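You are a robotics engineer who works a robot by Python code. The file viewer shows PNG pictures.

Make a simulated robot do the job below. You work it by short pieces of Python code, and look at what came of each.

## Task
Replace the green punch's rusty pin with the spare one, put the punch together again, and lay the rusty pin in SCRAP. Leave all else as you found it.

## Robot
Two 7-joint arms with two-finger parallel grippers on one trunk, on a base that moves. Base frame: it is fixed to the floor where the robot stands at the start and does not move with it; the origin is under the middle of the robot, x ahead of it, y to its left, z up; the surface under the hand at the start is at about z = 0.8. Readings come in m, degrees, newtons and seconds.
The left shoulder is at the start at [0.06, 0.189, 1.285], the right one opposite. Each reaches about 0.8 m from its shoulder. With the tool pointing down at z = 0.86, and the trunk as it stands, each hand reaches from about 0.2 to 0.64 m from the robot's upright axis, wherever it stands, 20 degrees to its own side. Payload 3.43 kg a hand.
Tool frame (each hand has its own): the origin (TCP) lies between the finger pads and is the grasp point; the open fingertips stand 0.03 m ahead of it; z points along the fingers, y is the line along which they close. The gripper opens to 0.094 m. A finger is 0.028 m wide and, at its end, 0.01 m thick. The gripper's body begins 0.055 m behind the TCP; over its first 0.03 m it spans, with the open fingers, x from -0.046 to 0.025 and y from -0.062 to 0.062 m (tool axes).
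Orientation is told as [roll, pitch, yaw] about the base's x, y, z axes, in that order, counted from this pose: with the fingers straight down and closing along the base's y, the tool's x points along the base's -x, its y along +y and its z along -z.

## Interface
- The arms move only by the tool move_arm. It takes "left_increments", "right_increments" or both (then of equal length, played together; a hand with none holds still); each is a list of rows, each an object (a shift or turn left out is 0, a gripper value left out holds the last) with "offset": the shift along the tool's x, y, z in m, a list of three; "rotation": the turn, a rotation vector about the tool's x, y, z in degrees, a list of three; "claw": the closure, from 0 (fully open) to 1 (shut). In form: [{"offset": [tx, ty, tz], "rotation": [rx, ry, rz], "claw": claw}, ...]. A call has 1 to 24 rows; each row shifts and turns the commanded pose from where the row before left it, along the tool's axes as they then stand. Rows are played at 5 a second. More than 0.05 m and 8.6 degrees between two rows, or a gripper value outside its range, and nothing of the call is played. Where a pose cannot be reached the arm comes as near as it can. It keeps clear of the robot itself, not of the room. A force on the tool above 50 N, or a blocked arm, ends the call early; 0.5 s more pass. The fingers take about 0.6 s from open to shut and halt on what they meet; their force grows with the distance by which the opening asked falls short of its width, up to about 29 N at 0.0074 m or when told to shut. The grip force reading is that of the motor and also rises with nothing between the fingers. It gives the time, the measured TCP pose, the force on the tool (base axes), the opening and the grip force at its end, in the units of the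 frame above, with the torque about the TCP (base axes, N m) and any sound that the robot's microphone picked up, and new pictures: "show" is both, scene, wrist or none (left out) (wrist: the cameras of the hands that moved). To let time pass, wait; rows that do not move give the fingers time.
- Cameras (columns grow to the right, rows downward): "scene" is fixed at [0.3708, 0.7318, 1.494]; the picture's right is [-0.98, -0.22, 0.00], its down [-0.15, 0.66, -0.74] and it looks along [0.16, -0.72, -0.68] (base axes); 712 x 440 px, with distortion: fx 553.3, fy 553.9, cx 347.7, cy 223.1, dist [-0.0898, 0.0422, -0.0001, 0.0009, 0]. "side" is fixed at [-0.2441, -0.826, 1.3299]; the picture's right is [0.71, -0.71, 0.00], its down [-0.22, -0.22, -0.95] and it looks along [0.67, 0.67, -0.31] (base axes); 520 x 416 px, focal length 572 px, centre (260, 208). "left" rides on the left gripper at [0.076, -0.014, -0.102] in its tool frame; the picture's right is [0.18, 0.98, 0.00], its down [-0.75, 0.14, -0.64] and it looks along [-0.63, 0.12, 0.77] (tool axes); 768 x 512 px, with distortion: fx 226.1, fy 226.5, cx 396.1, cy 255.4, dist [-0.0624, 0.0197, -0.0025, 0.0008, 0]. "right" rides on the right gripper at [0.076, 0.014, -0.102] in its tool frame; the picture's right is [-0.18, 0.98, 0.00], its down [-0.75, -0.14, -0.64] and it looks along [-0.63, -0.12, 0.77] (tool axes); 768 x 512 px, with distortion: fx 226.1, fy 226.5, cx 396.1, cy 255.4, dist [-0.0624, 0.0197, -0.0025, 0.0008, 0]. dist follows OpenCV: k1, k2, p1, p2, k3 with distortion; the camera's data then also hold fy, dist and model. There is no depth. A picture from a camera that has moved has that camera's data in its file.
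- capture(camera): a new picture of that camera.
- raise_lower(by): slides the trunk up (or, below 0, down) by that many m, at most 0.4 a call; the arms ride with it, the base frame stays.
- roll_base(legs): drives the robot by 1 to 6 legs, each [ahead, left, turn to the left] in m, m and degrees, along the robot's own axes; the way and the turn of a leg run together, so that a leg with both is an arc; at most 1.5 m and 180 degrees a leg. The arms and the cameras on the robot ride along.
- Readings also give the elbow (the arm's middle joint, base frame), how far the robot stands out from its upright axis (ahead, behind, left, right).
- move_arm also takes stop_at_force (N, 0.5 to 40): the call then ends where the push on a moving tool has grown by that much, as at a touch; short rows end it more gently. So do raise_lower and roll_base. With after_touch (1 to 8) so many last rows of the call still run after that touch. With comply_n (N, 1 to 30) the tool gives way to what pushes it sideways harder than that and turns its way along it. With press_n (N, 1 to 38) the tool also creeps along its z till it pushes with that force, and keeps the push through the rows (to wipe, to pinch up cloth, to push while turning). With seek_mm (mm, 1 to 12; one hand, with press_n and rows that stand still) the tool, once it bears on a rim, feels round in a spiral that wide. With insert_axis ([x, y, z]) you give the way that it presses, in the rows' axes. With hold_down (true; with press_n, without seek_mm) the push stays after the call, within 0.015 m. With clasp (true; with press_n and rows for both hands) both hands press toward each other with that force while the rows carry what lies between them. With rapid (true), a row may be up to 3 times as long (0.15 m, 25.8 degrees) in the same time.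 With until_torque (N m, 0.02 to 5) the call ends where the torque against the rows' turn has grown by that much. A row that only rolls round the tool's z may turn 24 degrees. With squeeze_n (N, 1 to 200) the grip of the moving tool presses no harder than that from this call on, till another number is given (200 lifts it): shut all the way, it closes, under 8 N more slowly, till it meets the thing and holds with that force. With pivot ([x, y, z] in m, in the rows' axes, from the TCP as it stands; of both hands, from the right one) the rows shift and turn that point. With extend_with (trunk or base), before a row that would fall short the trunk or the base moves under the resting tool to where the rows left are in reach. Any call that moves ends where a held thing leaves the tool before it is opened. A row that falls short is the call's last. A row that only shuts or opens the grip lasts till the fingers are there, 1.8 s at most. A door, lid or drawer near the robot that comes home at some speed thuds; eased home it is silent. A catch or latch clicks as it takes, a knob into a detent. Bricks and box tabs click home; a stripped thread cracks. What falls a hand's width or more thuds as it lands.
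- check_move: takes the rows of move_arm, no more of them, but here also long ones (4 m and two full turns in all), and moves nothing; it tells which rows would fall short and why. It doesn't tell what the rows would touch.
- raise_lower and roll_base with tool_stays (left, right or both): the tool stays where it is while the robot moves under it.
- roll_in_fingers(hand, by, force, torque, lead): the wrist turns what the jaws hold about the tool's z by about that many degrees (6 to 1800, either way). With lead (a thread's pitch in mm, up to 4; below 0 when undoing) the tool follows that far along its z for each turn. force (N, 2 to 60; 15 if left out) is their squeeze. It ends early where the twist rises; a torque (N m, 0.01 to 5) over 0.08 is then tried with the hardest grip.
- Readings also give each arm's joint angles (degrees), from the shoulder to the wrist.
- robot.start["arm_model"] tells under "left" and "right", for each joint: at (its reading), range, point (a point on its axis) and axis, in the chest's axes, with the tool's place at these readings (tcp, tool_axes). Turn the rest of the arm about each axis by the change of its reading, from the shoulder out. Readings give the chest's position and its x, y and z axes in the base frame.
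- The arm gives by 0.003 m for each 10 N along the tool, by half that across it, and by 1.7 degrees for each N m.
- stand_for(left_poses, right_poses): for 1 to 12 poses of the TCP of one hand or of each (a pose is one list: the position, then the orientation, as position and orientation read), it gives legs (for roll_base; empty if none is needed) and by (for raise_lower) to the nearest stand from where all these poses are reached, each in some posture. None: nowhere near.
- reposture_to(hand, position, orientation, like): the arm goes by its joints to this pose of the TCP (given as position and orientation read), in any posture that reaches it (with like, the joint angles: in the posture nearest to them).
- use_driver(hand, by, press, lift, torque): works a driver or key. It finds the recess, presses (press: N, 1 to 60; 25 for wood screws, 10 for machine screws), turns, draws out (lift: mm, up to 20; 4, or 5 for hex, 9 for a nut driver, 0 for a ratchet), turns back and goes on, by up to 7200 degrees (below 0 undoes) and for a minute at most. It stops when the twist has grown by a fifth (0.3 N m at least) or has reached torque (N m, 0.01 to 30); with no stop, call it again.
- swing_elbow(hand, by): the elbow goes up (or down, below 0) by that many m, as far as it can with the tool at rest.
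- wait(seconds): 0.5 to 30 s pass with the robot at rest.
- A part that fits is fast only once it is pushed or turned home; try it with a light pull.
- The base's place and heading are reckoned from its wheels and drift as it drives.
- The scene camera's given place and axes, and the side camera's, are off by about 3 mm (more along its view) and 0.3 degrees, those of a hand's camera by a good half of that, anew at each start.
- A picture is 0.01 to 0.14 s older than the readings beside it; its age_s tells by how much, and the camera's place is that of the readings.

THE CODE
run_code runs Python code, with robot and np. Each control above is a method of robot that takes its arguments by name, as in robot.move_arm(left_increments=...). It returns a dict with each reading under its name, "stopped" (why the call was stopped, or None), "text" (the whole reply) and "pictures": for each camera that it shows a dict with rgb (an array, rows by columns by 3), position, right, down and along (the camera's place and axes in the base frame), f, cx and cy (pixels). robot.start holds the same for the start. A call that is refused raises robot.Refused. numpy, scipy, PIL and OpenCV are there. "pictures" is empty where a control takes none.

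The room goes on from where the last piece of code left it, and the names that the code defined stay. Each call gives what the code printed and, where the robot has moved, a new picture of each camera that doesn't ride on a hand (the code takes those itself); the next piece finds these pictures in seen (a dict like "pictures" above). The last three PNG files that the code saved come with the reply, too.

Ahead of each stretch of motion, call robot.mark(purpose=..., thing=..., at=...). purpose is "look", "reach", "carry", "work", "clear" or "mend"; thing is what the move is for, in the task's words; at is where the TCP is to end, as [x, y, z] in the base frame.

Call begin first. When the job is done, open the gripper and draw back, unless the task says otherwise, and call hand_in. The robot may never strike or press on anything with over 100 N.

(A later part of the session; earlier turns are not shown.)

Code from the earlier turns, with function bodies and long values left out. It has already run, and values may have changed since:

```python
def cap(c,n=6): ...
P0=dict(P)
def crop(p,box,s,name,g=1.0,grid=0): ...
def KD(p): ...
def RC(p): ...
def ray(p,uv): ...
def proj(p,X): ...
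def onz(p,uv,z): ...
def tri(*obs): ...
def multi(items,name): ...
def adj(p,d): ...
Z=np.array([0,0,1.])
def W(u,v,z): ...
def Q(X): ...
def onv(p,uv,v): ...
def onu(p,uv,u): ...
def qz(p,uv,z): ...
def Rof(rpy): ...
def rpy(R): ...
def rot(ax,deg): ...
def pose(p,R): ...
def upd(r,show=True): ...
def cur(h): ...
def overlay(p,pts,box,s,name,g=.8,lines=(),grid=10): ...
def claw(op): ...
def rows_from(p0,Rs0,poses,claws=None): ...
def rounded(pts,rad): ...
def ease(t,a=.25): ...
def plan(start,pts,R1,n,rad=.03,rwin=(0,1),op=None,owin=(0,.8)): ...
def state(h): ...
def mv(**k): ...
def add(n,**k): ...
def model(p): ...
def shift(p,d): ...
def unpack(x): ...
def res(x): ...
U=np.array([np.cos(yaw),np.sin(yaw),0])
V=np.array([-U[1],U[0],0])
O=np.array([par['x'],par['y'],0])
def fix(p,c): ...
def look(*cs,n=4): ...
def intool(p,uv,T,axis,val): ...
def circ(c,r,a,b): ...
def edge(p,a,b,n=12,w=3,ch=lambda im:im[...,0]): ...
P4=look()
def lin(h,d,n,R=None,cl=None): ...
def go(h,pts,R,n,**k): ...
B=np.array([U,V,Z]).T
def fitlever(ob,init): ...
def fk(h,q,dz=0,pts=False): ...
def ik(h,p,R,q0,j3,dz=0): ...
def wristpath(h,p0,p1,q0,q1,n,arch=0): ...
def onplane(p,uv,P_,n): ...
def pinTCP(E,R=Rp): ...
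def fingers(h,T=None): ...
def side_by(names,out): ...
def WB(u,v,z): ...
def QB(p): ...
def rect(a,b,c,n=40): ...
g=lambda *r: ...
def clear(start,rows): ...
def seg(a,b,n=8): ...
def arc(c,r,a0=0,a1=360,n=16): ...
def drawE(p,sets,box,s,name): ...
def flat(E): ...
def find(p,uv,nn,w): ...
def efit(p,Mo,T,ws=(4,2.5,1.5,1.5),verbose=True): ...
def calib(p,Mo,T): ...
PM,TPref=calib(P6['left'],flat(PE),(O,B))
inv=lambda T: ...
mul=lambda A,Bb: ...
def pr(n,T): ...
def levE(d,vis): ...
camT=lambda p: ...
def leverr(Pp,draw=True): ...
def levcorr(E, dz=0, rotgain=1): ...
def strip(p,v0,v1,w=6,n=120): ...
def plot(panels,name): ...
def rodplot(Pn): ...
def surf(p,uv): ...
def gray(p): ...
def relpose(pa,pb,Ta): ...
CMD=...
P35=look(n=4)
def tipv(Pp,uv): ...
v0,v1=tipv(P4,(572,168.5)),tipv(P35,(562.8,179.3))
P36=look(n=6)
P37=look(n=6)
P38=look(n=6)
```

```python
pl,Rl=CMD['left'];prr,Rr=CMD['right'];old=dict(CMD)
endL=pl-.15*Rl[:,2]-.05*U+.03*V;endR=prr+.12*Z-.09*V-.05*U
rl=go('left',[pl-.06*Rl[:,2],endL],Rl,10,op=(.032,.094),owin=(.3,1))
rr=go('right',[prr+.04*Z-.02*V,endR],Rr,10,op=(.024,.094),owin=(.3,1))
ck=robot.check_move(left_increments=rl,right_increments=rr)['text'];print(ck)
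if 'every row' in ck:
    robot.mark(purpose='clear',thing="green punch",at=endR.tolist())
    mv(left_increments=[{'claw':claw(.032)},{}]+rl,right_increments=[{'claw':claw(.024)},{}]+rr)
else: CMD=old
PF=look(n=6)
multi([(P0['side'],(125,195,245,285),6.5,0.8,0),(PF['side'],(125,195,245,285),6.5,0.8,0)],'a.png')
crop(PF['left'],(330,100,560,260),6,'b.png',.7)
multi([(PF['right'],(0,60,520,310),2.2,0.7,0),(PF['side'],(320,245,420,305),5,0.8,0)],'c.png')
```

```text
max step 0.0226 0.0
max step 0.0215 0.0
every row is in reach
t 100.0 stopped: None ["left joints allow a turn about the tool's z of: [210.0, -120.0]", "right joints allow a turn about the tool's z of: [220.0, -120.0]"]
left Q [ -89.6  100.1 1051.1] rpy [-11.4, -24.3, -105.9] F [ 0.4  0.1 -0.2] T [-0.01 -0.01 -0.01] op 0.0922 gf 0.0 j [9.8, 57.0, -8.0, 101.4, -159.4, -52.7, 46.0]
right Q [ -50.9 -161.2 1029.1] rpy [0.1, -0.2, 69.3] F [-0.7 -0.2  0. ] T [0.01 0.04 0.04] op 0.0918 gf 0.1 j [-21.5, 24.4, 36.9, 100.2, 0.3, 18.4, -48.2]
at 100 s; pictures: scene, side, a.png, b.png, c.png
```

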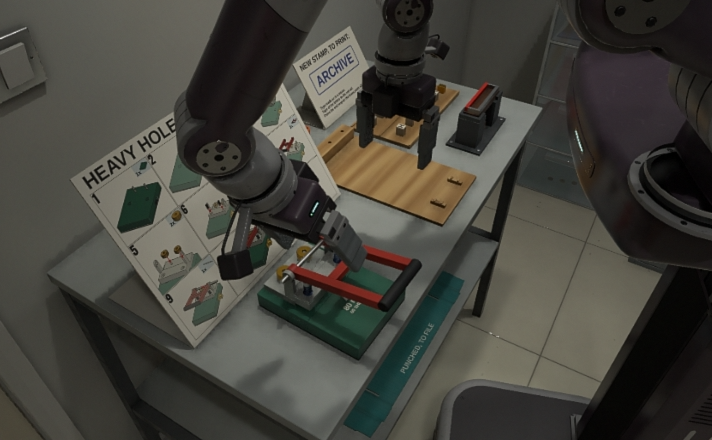

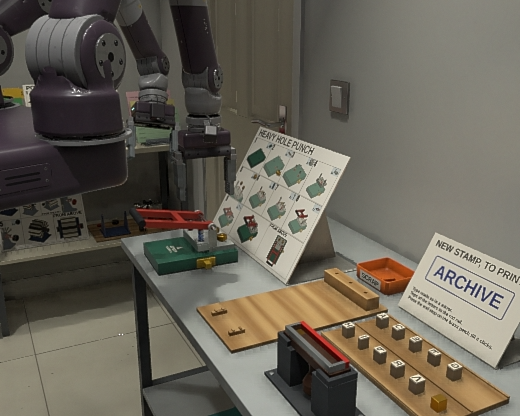

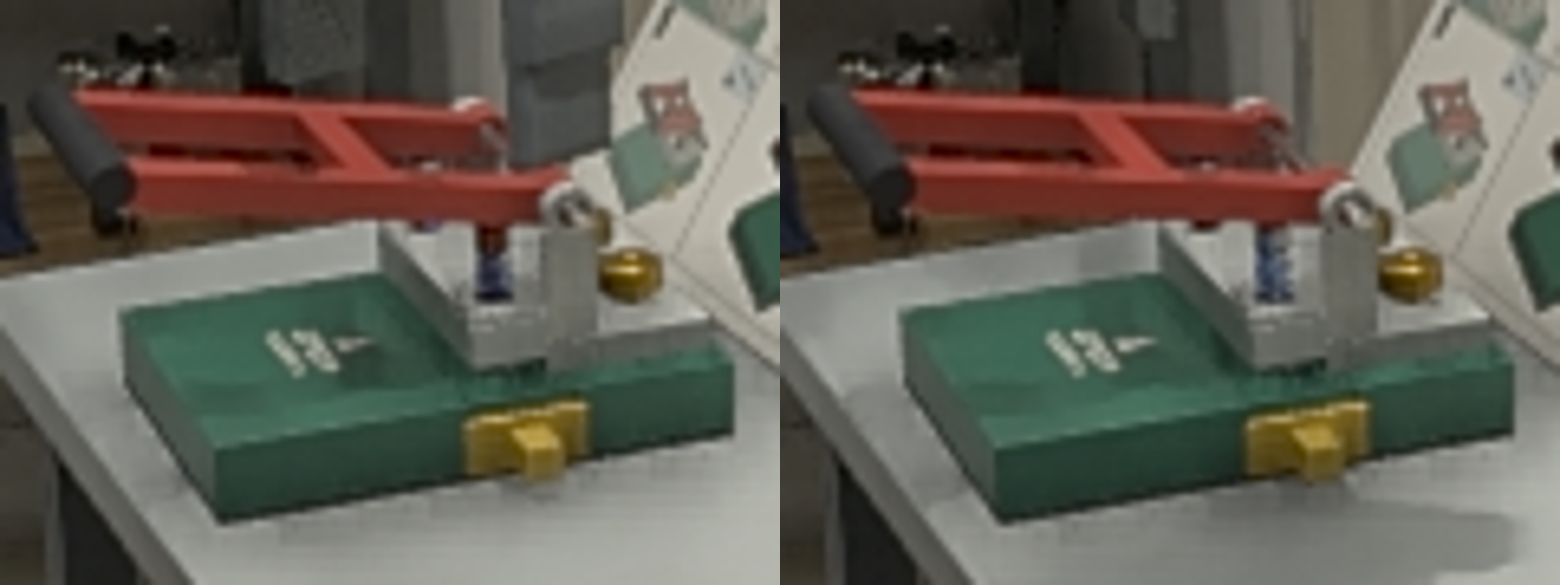

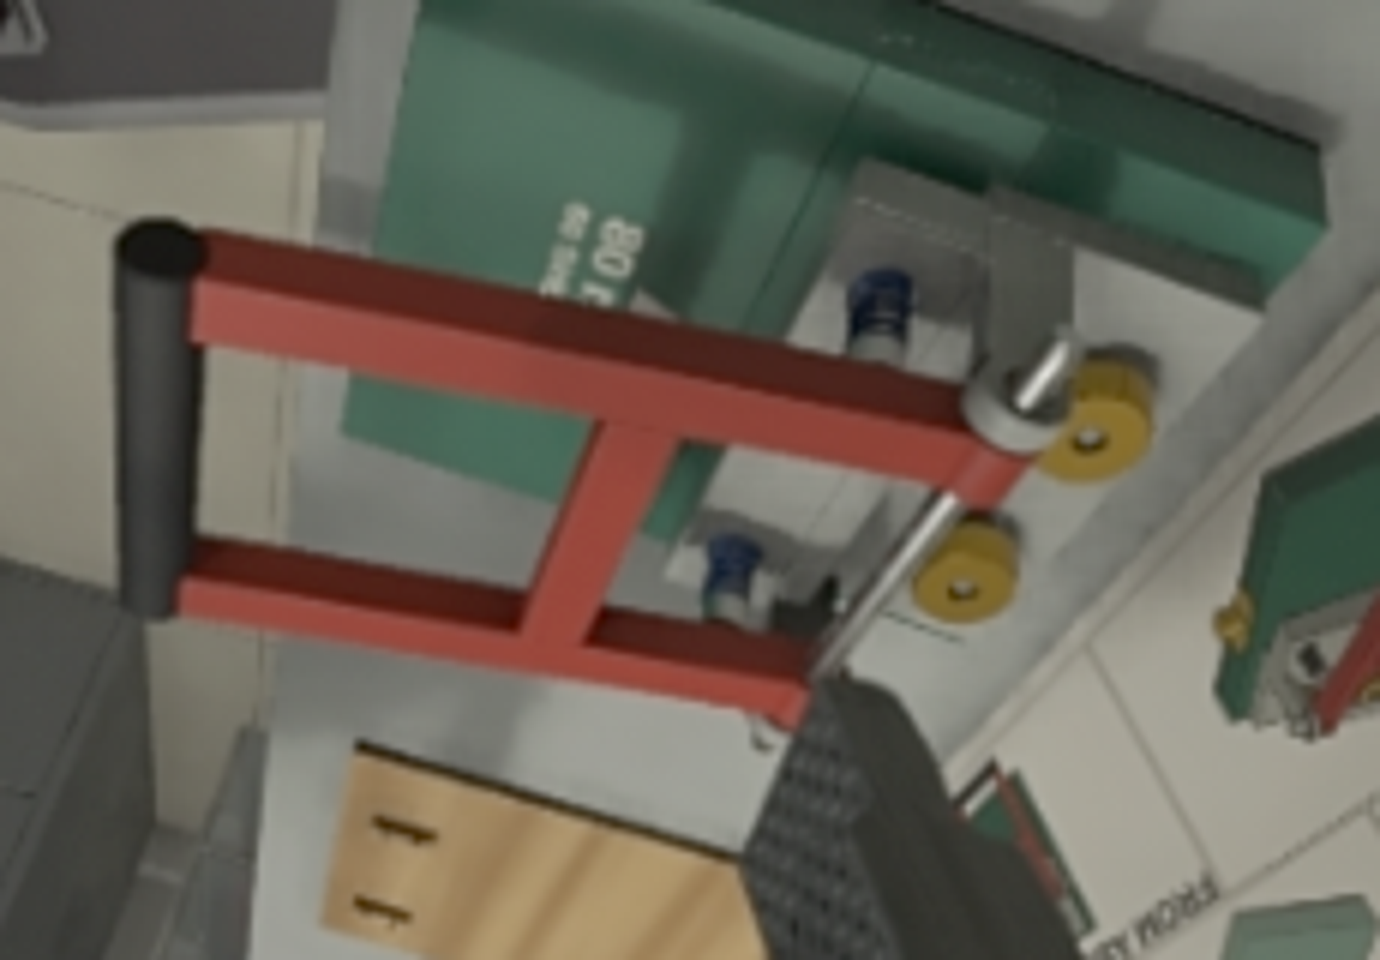

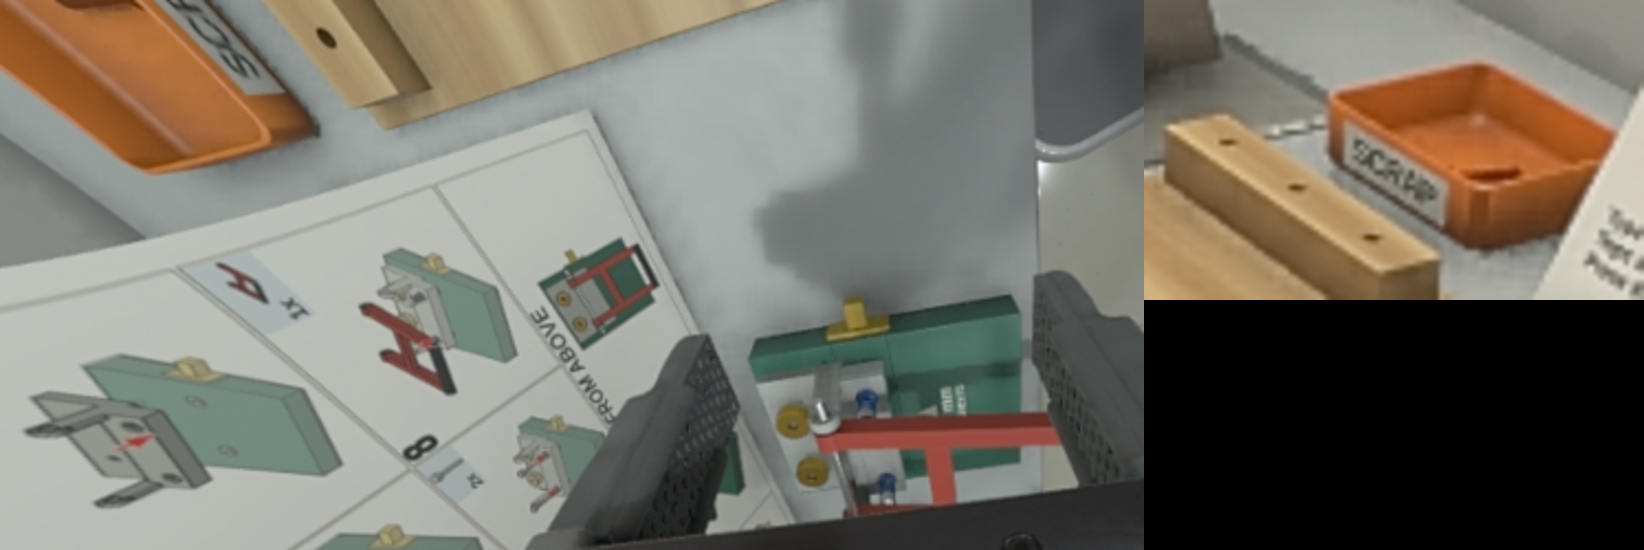

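Request:
hand_in()

```text
Handed in.
```

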